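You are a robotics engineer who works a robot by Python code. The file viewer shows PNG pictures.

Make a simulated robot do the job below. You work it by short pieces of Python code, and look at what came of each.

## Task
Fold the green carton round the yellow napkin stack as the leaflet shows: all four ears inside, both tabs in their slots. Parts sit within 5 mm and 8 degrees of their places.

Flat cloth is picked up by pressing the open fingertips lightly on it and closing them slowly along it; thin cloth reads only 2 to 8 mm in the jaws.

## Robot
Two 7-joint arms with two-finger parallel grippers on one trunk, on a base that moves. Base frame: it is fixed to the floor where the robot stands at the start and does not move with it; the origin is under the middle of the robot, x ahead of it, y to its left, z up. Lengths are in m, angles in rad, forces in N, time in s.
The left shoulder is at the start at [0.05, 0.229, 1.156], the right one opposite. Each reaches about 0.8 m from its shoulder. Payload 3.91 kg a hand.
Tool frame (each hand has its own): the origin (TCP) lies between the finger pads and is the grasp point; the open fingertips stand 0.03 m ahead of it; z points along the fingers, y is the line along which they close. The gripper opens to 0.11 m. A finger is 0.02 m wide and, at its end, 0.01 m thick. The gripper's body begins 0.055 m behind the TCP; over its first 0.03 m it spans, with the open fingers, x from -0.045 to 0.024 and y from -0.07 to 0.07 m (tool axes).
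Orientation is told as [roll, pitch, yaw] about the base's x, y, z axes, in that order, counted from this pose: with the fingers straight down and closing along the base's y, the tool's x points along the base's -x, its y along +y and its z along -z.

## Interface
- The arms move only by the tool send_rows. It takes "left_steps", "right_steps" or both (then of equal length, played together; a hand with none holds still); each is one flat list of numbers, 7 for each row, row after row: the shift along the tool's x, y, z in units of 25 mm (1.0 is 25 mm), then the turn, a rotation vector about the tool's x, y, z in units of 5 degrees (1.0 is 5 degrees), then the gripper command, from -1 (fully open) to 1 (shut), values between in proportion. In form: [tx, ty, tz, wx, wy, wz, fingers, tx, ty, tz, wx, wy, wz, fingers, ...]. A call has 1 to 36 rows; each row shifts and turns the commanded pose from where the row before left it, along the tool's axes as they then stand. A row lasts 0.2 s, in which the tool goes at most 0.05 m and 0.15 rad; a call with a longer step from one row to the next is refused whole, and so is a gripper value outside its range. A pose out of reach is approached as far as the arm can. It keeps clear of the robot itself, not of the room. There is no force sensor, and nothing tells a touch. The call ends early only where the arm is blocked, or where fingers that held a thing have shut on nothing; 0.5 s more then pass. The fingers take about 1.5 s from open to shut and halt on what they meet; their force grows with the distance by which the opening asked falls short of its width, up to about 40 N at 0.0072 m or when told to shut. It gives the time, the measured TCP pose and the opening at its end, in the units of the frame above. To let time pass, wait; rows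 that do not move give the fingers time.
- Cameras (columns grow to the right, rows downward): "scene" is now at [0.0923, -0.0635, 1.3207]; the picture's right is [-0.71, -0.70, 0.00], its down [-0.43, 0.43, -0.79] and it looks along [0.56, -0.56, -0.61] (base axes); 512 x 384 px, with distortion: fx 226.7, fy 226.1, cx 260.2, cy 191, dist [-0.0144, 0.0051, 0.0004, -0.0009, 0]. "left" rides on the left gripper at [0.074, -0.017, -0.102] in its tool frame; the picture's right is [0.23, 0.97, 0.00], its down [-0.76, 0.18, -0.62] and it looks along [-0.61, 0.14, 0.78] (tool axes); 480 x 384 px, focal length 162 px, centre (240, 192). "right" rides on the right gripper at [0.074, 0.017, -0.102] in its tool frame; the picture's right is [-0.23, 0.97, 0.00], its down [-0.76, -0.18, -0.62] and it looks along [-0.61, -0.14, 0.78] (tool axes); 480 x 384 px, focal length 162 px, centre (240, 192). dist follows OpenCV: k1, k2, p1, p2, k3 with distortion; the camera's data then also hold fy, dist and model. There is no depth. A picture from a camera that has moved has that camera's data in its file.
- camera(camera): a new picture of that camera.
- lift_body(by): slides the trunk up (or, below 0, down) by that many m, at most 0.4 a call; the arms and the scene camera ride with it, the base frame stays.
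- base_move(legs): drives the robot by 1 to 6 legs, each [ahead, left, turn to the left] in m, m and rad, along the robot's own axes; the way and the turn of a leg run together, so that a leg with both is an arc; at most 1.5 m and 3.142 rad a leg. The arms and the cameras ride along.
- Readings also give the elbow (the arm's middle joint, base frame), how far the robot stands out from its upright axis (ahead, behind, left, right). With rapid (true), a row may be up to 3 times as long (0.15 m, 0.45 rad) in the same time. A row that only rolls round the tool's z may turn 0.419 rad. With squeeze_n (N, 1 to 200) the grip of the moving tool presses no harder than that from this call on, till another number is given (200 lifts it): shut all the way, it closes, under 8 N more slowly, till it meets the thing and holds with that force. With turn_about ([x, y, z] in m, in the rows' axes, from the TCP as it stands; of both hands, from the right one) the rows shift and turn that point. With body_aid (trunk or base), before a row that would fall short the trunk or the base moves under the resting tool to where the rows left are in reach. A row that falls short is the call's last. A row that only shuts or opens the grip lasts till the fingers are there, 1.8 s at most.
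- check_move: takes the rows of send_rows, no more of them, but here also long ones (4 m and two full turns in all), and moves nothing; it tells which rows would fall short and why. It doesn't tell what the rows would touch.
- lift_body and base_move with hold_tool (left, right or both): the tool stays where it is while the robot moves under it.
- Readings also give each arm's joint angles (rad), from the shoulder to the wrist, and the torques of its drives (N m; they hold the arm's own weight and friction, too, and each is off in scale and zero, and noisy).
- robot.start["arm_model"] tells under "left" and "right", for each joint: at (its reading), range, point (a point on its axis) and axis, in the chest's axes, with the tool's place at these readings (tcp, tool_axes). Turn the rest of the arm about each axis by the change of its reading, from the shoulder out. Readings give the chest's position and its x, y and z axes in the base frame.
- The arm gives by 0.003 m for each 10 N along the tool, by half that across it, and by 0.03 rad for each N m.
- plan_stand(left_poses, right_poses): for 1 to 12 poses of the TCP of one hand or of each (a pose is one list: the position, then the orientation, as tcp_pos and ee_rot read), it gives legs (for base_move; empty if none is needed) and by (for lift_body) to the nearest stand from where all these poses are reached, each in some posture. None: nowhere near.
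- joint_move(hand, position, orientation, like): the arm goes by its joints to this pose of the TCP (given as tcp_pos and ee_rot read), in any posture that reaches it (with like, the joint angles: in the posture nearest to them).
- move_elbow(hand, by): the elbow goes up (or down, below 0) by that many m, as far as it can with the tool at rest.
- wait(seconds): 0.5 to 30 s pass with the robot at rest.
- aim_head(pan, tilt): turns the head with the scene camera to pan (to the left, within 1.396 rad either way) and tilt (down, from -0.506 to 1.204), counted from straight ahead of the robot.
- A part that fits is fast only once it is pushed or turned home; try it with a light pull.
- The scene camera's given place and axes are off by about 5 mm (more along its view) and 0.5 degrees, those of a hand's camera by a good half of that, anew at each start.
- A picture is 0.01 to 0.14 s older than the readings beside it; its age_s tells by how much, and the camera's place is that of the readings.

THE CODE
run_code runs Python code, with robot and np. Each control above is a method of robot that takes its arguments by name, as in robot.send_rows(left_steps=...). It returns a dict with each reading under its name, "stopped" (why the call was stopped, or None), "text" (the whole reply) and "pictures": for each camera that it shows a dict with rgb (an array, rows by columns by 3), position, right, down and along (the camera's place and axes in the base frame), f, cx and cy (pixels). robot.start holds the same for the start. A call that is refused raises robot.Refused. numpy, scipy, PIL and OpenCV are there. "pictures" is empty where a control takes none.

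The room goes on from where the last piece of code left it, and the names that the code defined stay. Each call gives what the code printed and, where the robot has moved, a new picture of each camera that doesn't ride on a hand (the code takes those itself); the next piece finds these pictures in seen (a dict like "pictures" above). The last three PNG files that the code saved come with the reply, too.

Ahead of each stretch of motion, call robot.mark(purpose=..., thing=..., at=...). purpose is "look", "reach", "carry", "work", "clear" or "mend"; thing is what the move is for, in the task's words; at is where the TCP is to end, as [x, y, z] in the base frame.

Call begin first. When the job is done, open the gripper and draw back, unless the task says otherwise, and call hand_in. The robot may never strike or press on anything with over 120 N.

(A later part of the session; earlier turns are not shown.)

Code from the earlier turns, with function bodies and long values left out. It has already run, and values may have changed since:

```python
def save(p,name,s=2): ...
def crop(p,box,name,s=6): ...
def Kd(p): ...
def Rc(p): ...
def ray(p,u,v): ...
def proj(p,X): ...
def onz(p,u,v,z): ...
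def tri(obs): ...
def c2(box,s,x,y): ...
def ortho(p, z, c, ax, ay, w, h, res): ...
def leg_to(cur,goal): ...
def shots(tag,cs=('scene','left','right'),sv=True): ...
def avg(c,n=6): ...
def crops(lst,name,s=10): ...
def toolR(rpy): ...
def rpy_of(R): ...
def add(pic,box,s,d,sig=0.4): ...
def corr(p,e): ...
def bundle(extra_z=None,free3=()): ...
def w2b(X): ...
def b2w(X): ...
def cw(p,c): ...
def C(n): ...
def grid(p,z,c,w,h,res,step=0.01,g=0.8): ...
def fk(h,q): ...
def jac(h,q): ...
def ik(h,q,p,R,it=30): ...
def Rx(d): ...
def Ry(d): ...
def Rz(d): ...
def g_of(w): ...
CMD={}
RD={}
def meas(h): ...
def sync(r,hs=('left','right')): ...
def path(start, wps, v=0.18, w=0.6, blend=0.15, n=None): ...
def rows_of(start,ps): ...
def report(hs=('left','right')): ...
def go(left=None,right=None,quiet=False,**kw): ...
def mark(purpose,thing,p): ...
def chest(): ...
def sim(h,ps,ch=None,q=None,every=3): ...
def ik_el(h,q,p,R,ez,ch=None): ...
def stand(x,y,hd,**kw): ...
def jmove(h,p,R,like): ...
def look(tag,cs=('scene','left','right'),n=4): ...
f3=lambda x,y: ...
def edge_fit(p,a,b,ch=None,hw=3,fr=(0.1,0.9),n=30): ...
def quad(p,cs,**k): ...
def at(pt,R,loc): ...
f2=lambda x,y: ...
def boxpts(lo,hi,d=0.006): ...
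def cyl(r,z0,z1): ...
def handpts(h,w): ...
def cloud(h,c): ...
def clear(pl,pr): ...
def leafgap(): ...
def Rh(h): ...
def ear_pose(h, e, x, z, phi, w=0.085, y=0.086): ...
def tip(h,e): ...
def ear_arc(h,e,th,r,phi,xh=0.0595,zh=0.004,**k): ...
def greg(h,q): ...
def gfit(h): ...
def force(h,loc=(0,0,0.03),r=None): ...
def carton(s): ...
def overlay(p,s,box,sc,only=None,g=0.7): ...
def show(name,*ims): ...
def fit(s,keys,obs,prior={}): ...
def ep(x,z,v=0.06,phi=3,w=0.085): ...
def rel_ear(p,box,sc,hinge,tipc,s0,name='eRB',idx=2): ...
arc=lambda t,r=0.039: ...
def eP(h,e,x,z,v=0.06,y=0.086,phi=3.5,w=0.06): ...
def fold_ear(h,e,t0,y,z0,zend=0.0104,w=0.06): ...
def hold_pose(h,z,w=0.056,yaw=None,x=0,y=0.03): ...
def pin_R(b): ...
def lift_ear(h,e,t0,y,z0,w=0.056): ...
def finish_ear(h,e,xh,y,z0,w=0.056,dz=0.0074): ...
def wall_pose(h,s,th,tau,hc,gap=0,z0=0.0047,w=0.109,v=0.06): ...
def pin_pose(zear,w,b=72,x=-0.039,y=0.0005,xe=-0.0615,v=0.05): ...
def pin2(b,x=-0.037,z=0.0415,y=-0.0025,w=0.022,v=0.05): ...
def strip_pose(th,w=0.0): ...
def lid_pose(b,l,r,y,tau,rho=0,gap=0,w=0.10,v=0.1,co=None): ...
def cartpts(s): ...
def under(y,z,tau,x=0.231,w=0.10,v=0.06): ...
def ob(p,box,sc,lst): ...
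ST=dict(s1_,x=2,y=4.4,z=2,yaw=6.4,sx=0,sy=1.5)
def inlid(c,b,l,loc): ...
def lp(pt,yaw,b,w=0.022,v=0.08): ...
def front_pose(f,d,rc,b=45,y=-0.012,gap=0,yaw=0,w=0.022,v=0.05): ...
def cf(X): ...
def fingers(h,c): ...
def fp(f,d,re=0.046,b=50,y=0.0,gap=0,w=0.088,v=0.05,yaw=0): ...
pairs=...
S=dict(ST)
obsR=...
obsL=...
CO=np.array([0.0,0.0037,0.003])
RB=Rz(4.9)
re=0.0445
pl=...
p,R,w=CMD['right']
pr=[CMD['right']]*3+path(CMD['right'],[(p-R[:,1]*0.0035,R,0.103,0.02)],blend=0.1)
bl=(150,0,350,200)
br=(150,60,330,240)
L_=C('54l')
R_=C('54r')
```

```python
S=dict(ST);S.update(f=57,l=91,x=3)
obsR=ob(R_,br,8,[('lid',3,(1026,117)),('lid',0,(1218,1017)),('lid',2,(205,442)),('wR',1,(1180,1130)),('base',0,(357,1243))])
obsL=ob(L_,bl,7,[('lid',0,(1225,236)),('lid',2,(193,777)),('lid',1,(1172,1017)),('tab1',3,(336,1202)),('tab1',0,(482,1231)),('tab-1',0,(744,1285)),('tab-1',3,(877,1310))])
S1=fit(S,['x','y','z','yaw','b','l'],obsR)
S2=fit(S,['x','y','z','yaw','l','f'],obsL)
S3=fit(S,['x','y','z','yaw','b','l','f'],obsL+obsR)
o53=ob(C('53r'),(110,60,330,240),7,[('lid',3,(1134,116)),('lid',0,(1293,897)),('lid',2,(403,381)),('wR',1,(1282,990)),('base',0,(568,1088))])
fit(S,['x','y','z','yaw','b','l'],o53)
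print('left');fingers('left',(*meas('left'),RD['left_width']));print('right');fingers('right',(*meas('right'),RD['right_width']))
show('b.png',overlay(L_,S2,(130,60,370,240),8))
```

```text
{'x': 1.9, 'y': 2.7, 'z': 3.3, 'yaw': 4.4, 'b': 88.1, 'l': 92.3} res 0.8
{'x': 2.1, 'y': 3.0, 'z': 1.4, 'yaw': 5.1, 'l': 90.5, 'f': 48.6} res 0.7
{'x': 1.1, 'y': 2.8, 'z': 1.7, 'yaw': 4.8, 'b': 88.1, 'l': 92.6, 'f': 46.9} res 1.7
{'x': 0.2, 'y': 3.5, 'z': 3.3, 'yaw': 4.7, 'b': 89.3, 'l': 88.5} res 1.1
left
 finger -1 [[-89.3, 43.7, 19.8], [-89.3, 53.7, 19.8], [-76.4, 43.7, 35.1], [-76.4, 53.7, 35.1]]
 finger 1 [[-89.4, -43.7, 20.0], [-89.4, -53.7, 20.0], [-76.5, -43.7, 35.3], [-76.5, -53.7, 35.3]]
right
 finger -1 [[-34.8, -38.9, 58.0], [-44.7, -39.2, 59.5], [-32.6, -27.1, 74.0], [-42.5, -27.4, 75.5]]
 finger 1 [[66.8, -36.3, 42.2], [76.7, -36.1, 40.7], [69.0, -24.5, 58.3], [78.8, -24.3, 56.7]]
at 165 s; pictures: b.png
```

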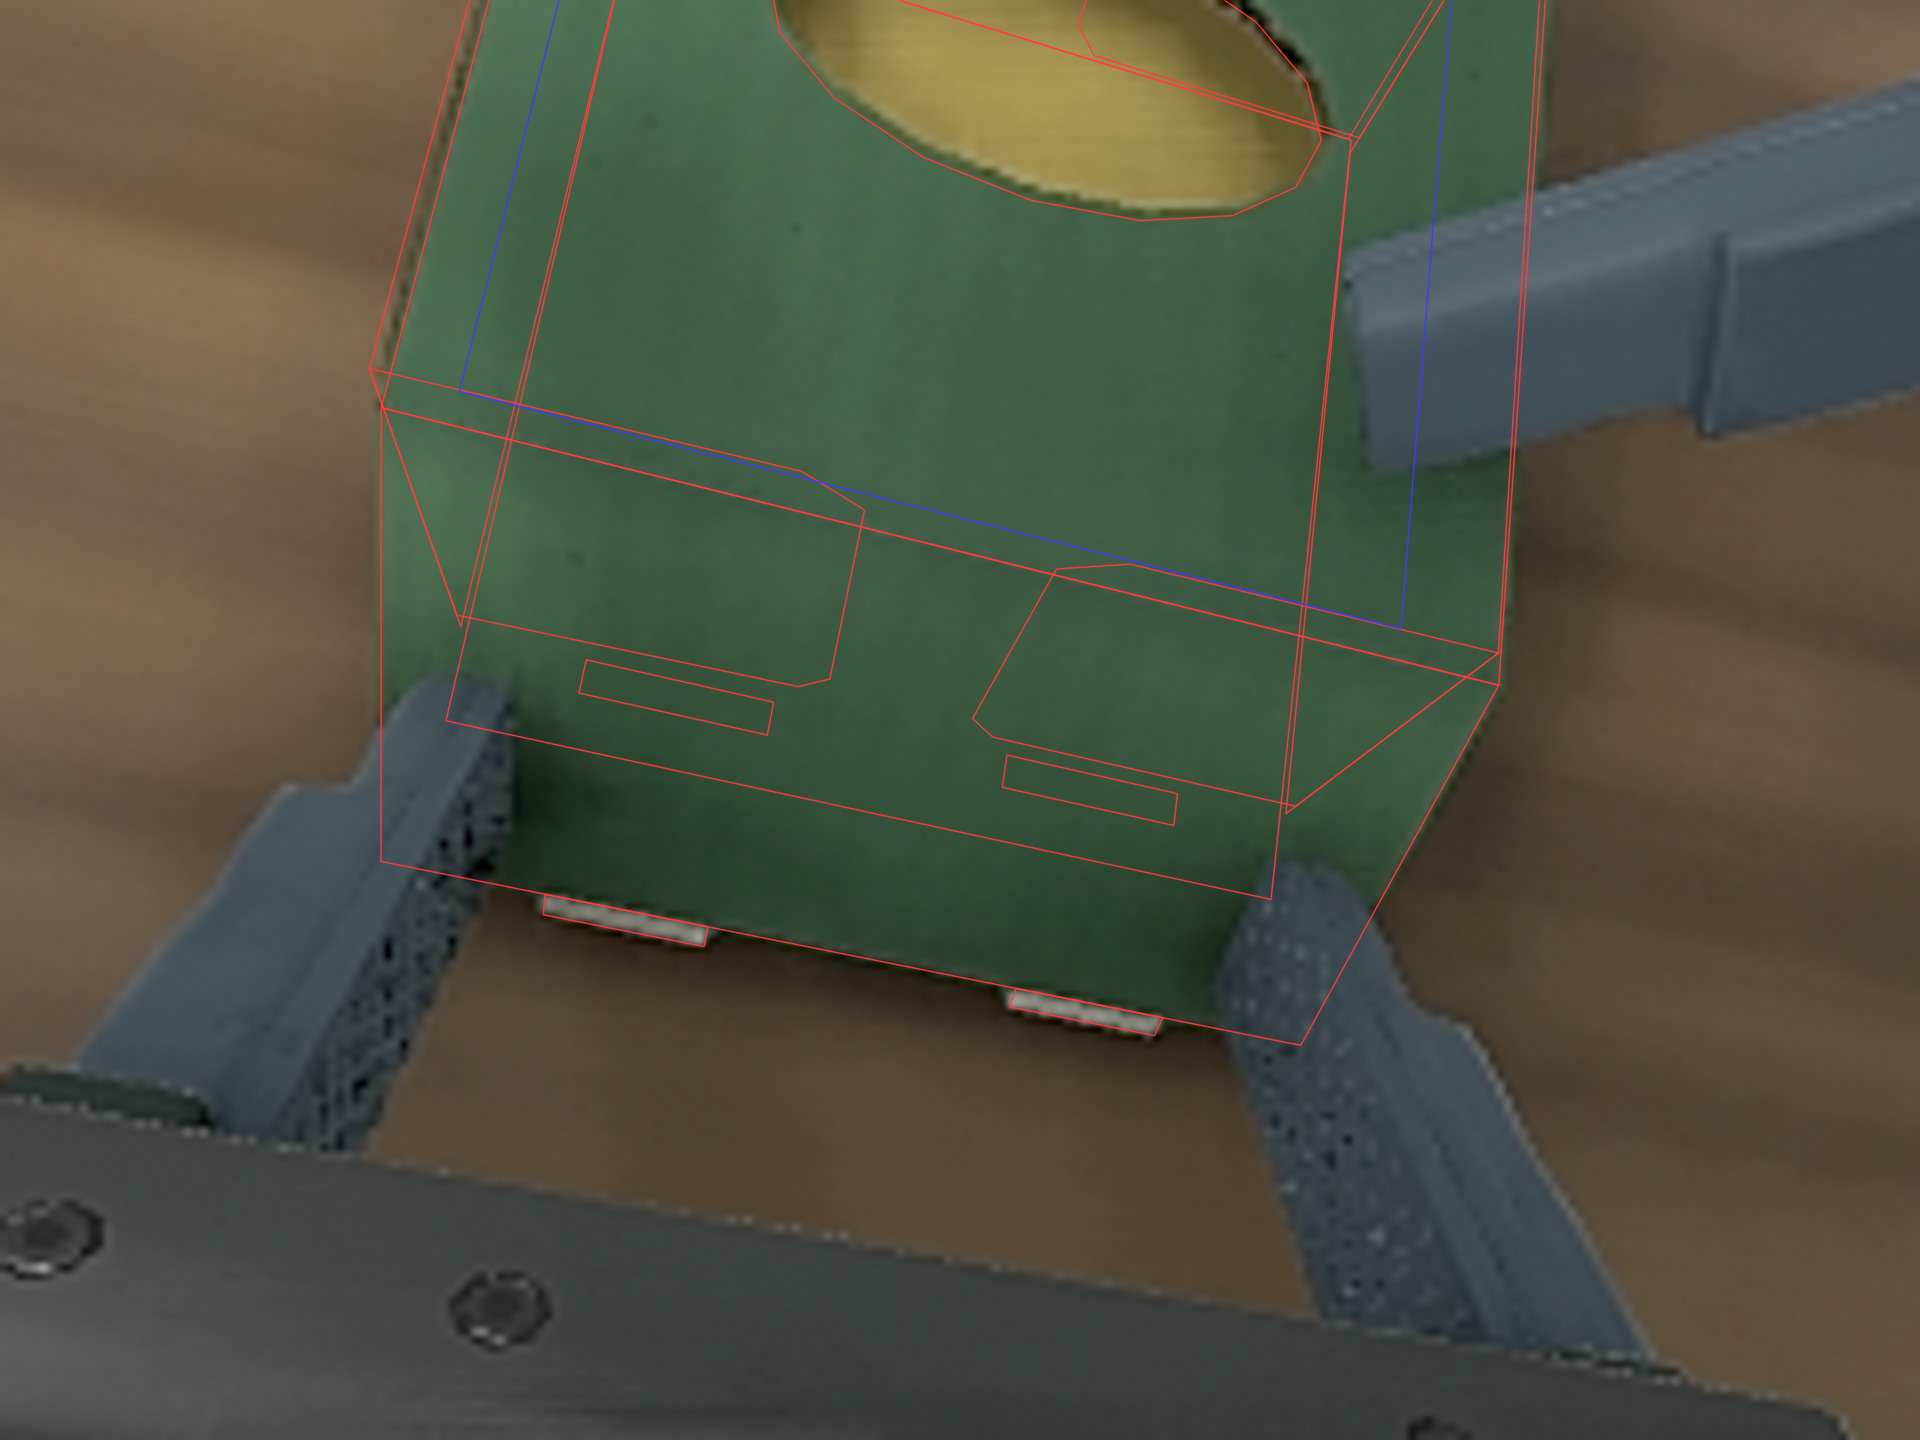

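```python
L0=CMD['left'];c0=np.array([-76.4,0,38.1])
def lc(x,z,v=0.015): return (L0[0]+RB@(np.array([x,0,z])-c0)/1000,L0[1],L0[2],v)
pl=path(CMD['left'],[lc(-76.8,33.5),lc(-75.8,29.2),lc(-73.5,30.3),lc(-71.6,33.8)],blend=0.08)
print([(cf(a[0]-L0[0]+CO)*1000+c0).round(1).tolist() for a in pl])
mark('work','front wall of the green carton',pl[-1][0])
go(left=pl)
S2['f']=70
def views(tag,S):
    look(tag)
    show('a.png',overlay(C(tag+'s'),None,(195,170,315,280),8),overlay(C(tag+'r'),None,(150,60,330,240),5))
    show('b.png',overlay(C(tag+'l'),None,(150,70,350,210),9))
    show('c.png',overlay(C(tag+'l'),S,(150,70,350,210),9))
    print('F right',force('right'),'left',force('left'));fingers('left',(*meas('left'),RD['left_width']))
views('55',S2)
```

```text
[[-76.5, -0.0, 37.4], [-76.7, 0.0, 34.7], [-76.4, 0.0, 31.8], [-75.4, 0.0, 29.8], [-73.3, 0.0, 30.9], [-71.9, 0.0, 33.2], [-71.6, -0.0, 33.8]]
t 166.5 rows 7
left tcp [-101.4   -5.5   44.4] err mm [-3.3 -0.8 -0.4] rot err deg [-0.    0.44 -0.01] w 0.0875 elbow [-0.297  0.278  0.215]
   q [1.035, 0.529, -1.927, 2.313, -0.068, -1.475, -1.52] tau [10.17, -1.56, 6.51, 4.42, -1.39, -0.21, -0.02]
F right [ 4.3  0.  -0.3] left [-4.2 -0.8 -1.1]
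 finger -1 [[-85.4, 43.2, 14.4], [-85.4, 53.2, 14.4], [-72.5, 43.2, 29.6], [-72.5, 53.2, 29.6]]
 finger 1 [[-85.5, -44.3, 14.3], [-85.5, -54.3, 14.3], [-72.5, -44.3, 29.5], [-72.5, -54.3, 29.5]]
at 167 s; pictures: scene, a.png, b.png, c.png
```

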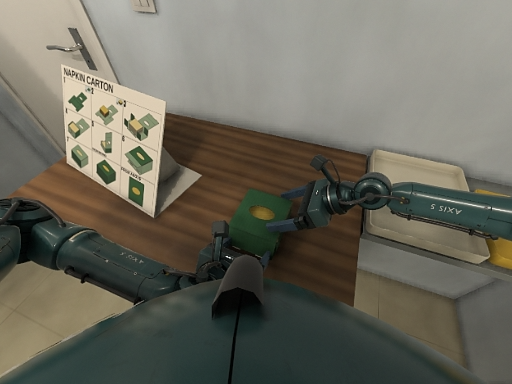

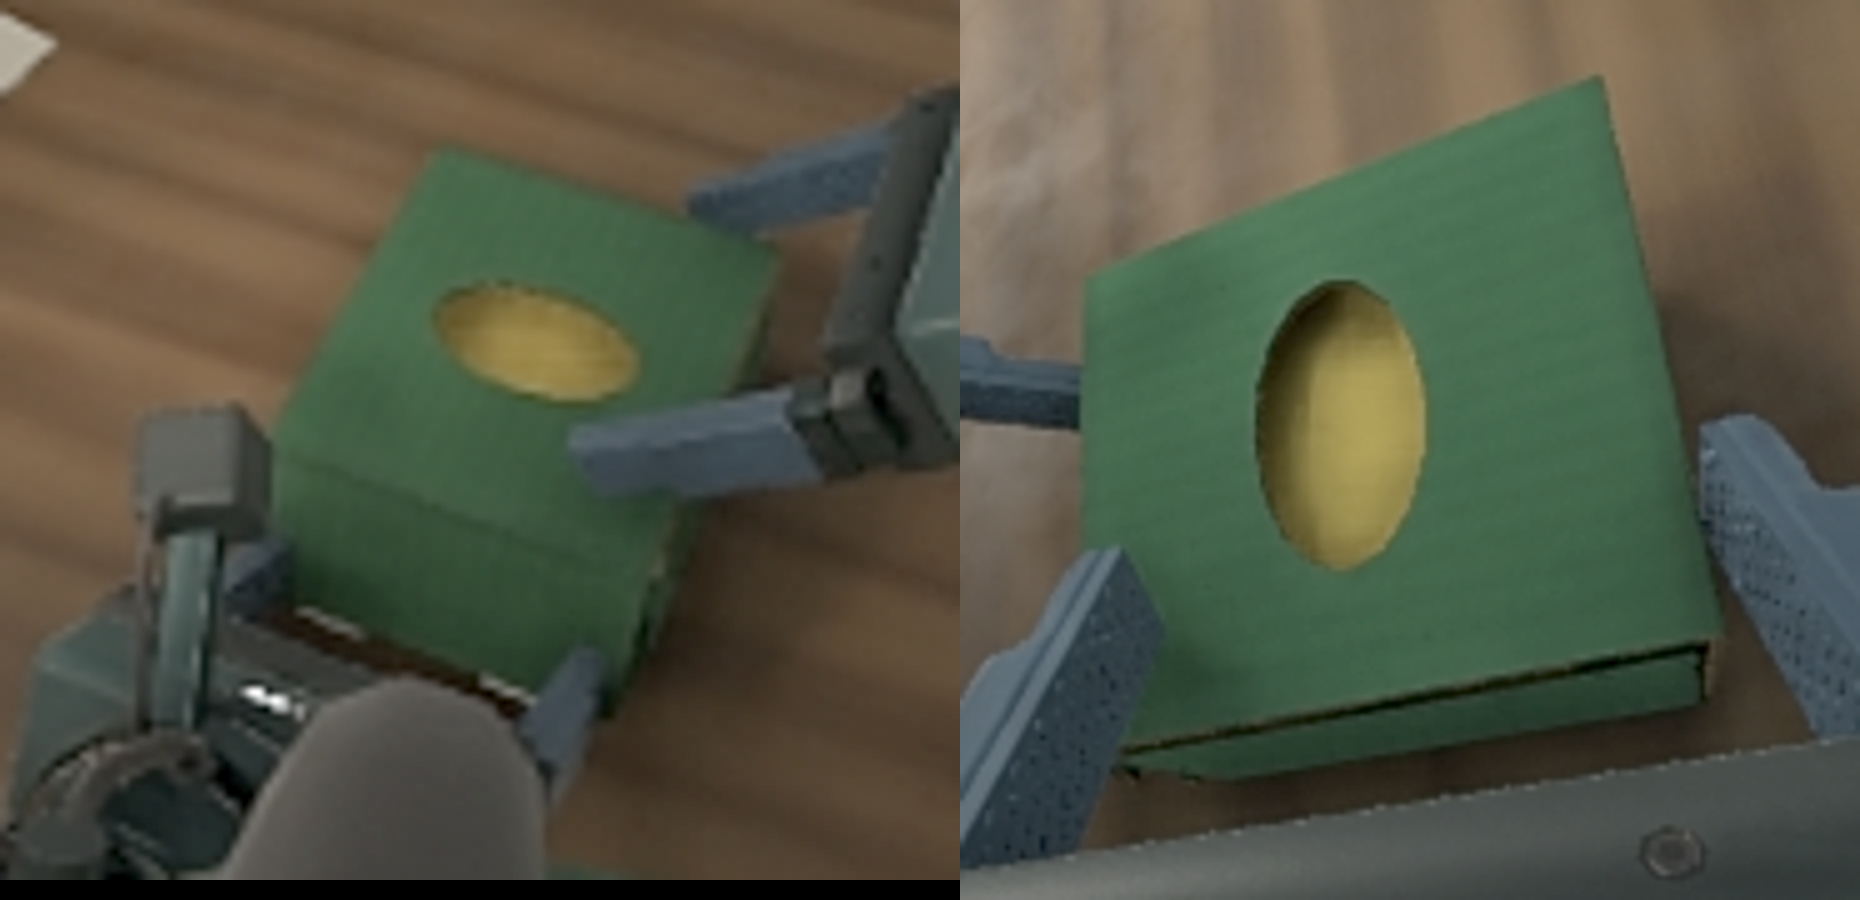

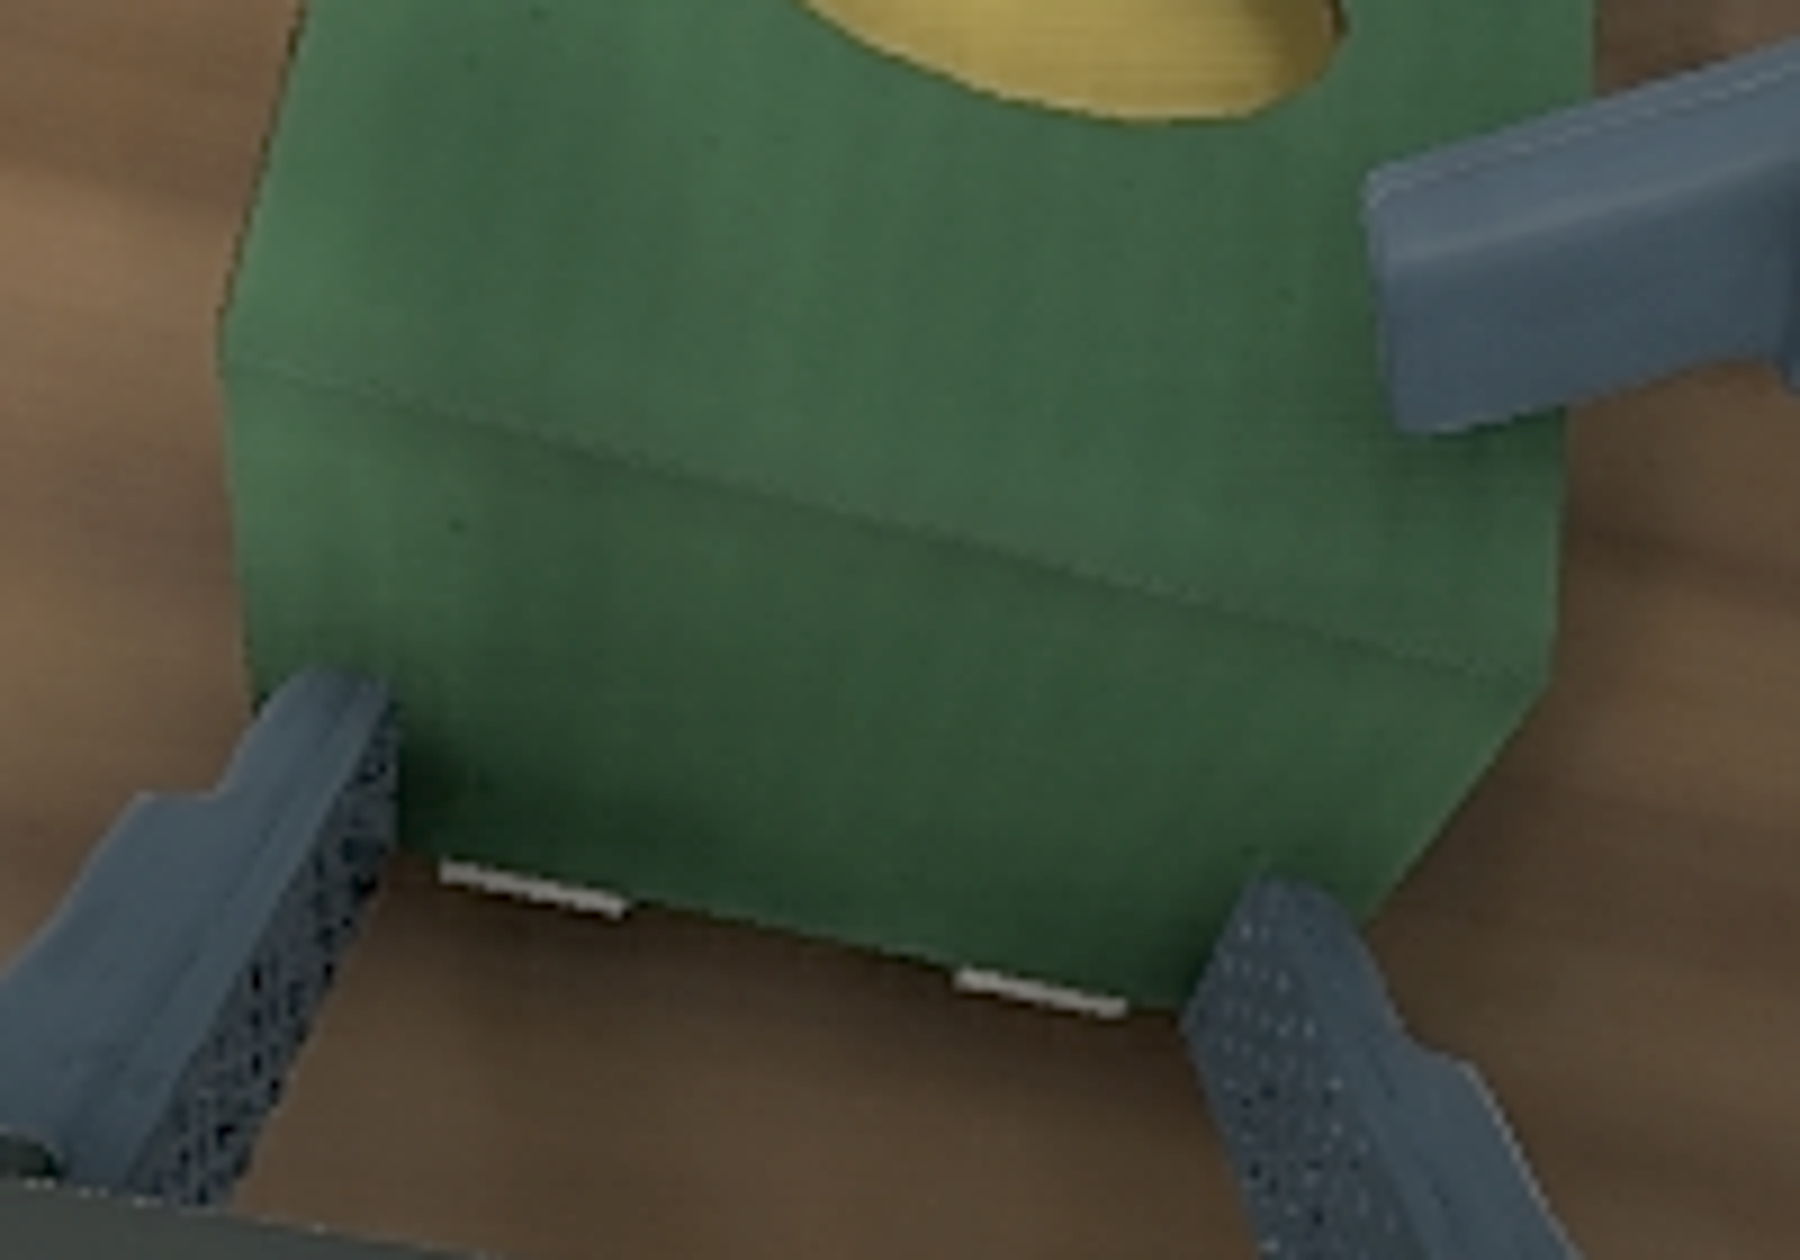

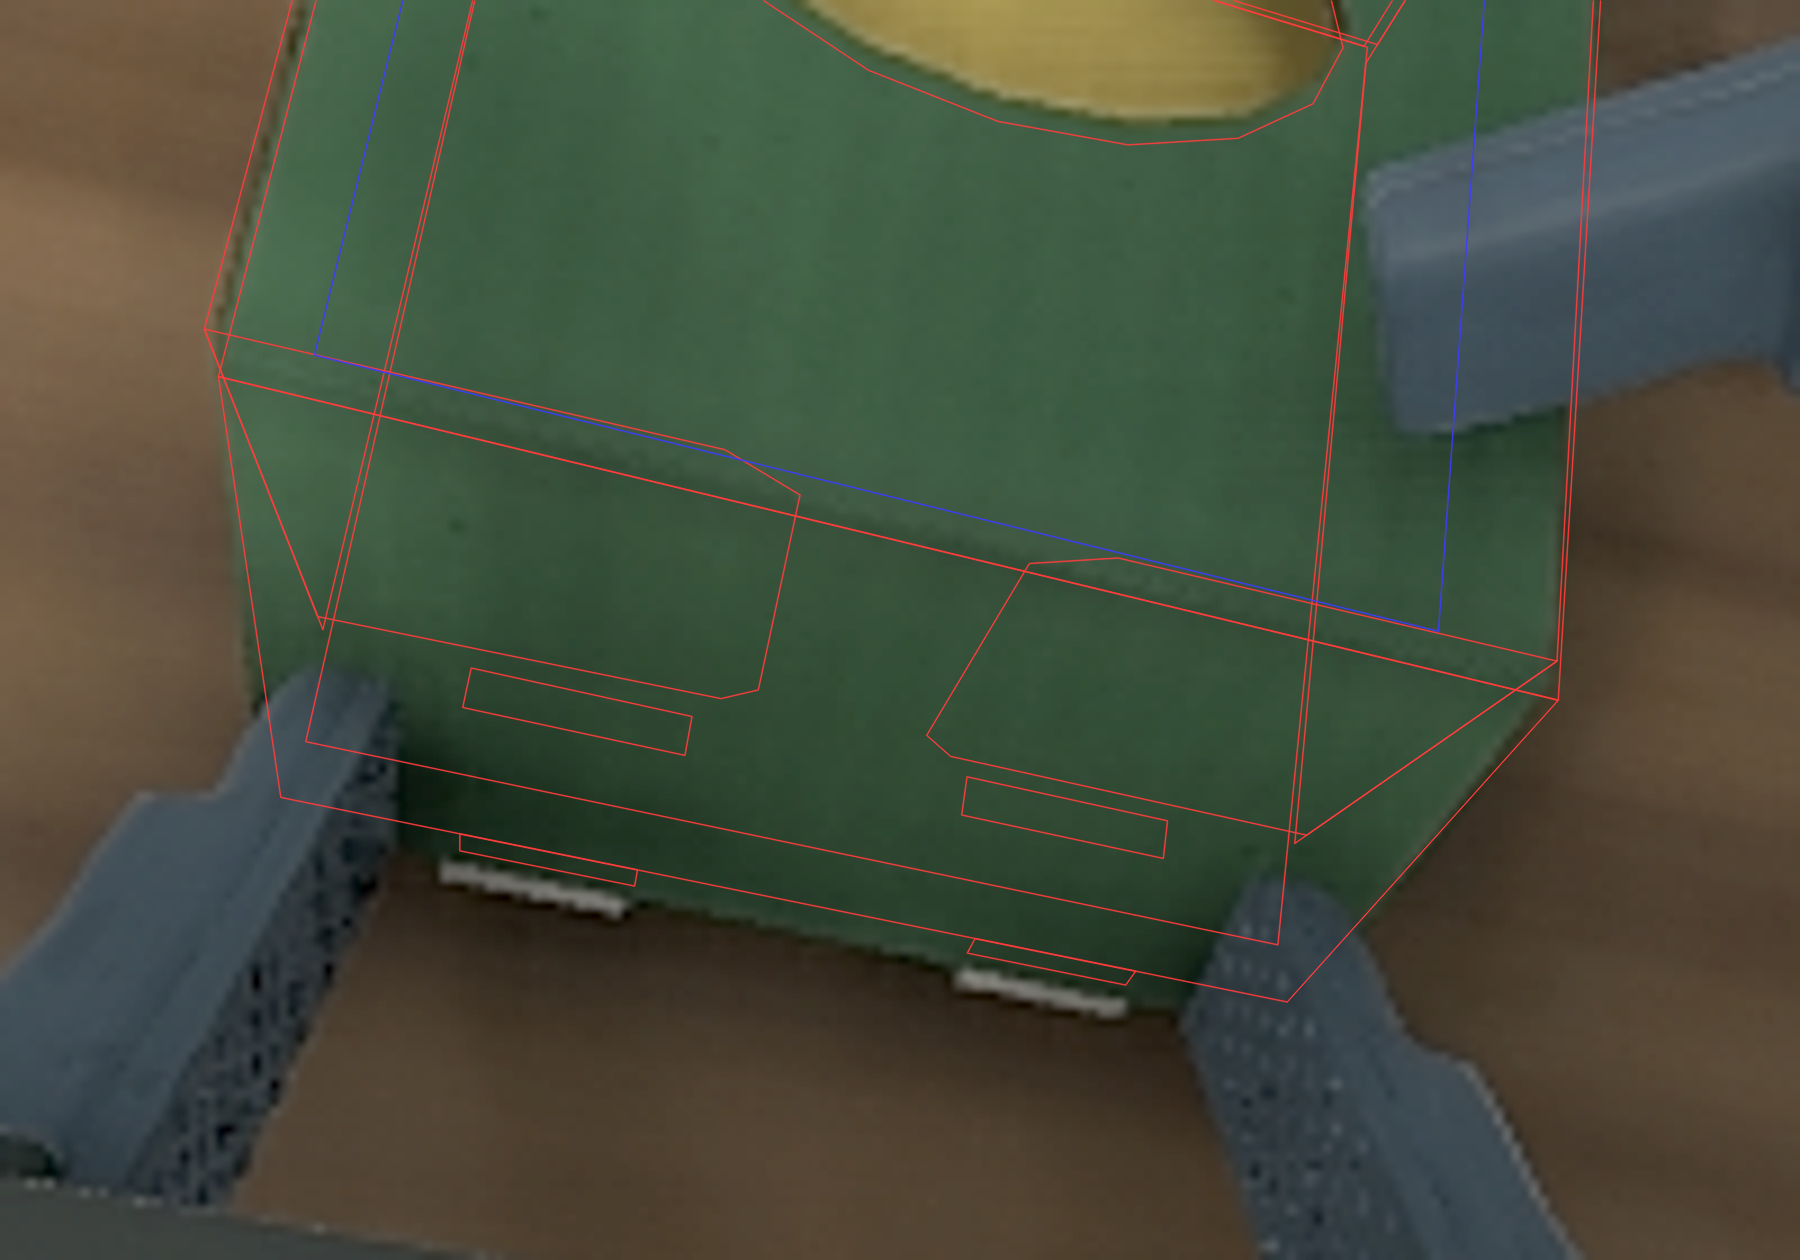

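```python
bl=(150,70,350,210);br=(150,60,330,240)
def fitit(tag,Lp,Rp,S):
    L_=C(tag+'l');R_=C(tag+'r')
    oL=ob(L_,bl,9,Lp);oR=ob(R_,br,5,[(n,i,(u-960,v)) for n,i,(u,v) in Rp])
    a=fit(dict(S,z=3.3),['x','y','yaw','b','l'],oR);b=fit(dict(S,z=1.4,b=a['b'],l=a['l']),['x','y','yaw','l','f'],oL);c=fit(b,['x','y','z','yaw','b','l','f'],oL+oR)
    for s in(a,b,c): print('  d',round(126*np.sin(np.radians(180-s['b']-s['l'])),1),'wall from level',round(s['b']+s['l']+s['f']-180,1))
    return a,b,c
a,b,c=fitit('55',[('lid',2,(219,360)),('lid',1,(1548,686)),('tab1',3,(443,858)),('tab1',0,(628,896)),('tab-1',0,(959,966)),('tab-1',3,(1127,998))],[('lid',3,(1601,73)),('lid',0,(1721,633)),('lid',2,(1091,275)),('wR',1,(1698,704)),('base',0,(1182,776))],S2)
show('a.png',np.vstack([overlay(C(t+'r'),None,(150,170,320,230),11,g=0.5) for t in('54','55')]))
```

```text
{'x': 3.0, 'y': 5.1, 'yaw': 4.3, 'b': 88.0, 'l': 92.3} res 0.8
{'x': 2.1, 'y': 3.4, 'yaw': 4.8, 'l': 92.9, 'f': 62.6} res 0.8
{'x': 3.0, 'y': 3.9, 'z': 5.1, 'yaw': 4.7, 'b': 88.9, 'l': 93.4, 'f': 60.5} res 2.9
  d -0.6 wall from level 70.3
  d -2.1 wall from level 63.6
  d -5.0 wall from level 62.8
at 167 s; pictures: a.png
```

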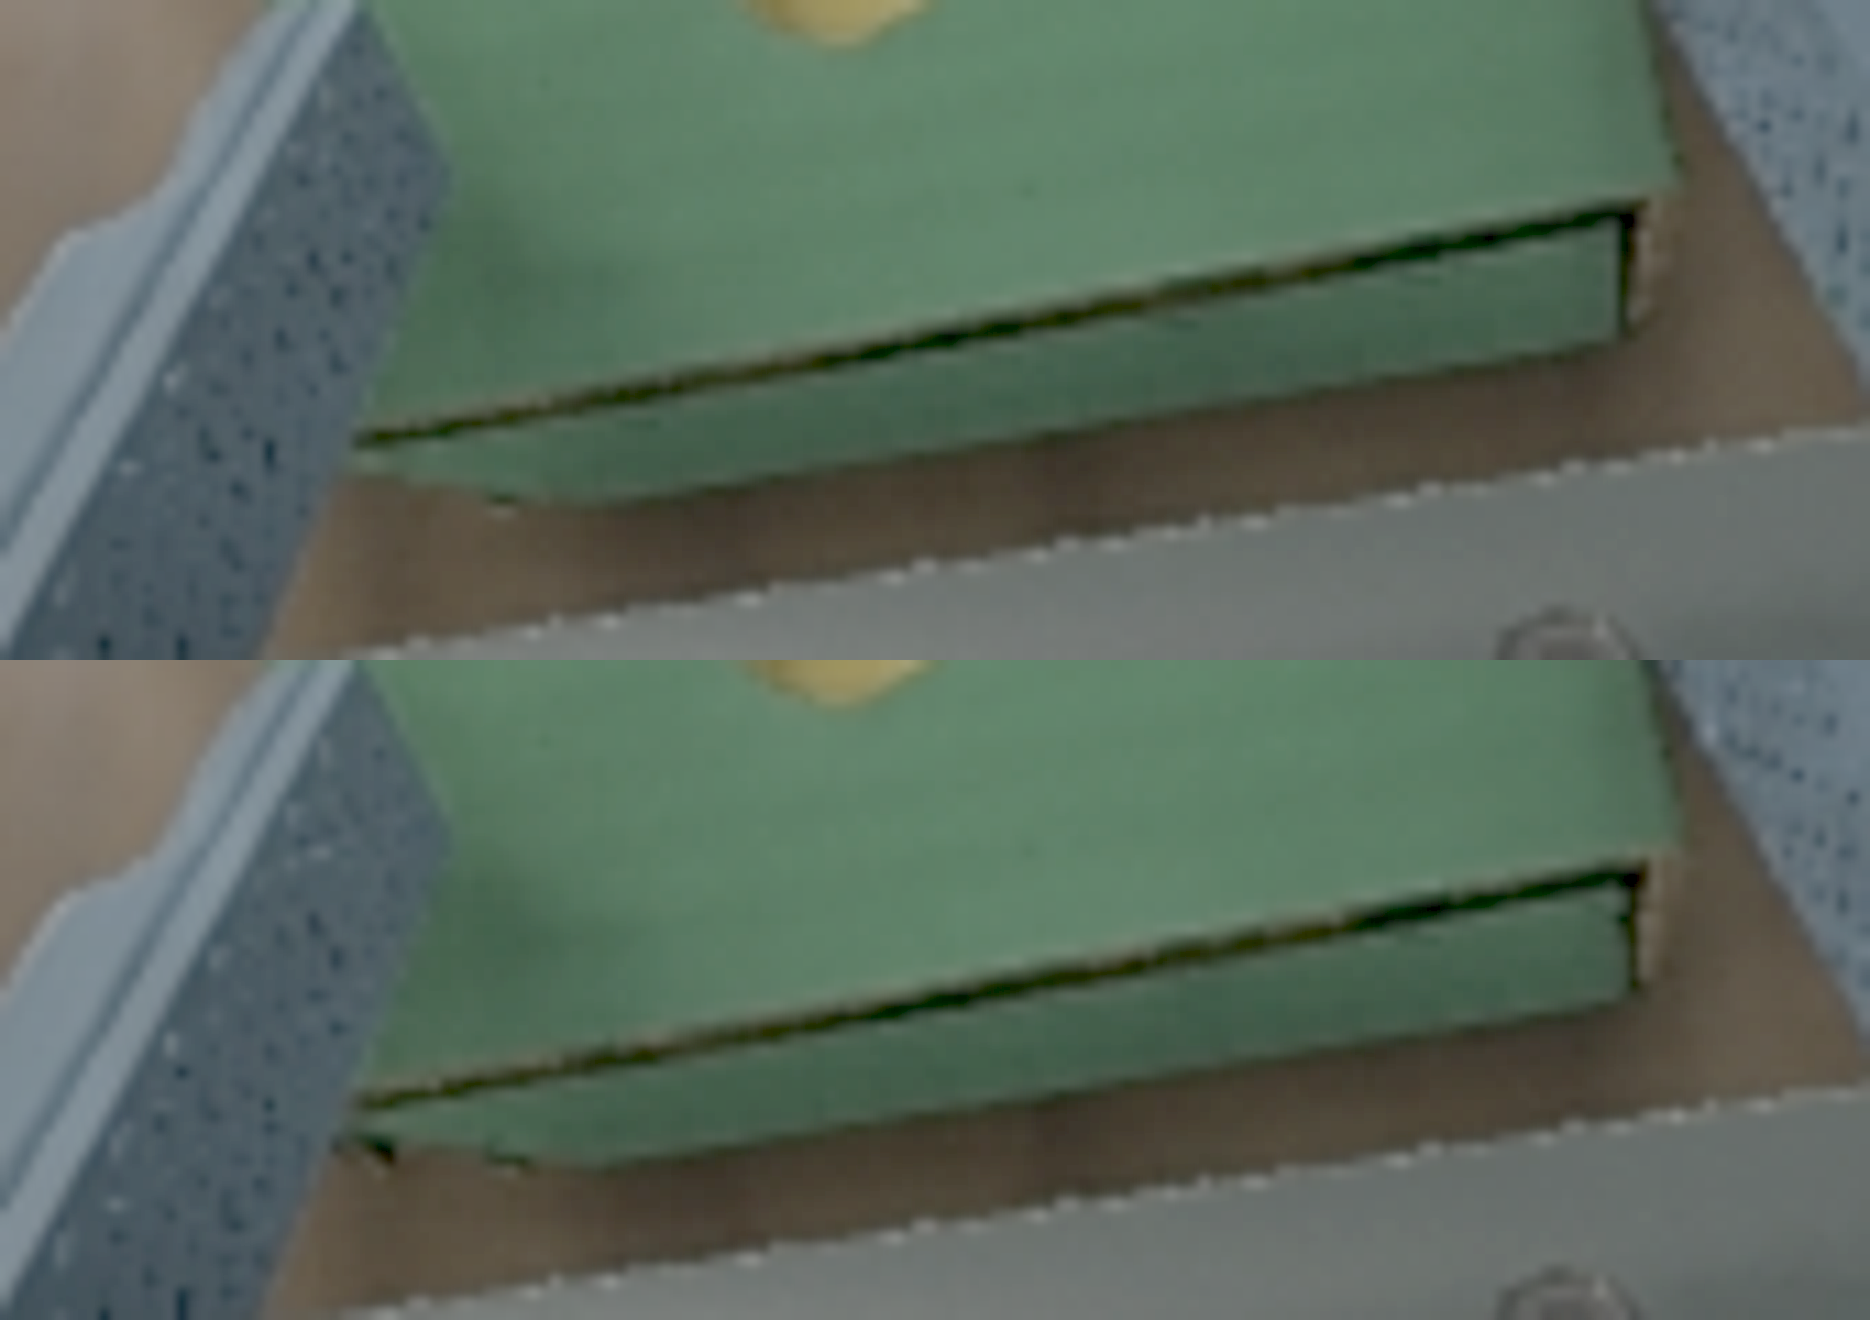

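```python
pl=path(CMD['left'],[lc(-69,35.6,0.012),lc(-66.5,37.0,0.012)],blend=0.08)
mark('work','front wall of the green carton',pl[-1][0])
go(left=pl)
S4=dict(b,l=90.2,f=79)
views('56',S4)
```

```text
t 167.8 rows 5
left tcp [-95.8  -5.8  46.9] err mm [-2.8 -1.5 -1.1] rot err deg [ 0.07  0.56 -0.21] w 0.0875 elbow [-0.293  0.276  0.214]
   q [1.045, 0.527, -1.916, 2.309, -0.047, -1.468, -1.527] tau [9.73, -1.55, 6.46, 3.69, -1.57, -0.16, 0.06]
F right [ 5.9 -0.2 -0.1] left [-6.1 -0.7  0. ]
 finger -1 [[-79.8, 42.5, 16.9], [-79.8, 52.5, 16.9], [-66.8, 42.4, 32.1], [-66.8, 52.4, 32.1]]
 finger 1 [[-80.1, -45.0, 16.7], [-80.2, -55.0, 16.7], [-67.1, -45.1, 31.9], [-67.2, -55.1, 31.9]]
at 168 s; pictures: scene, a.png, b.png, c.png
```

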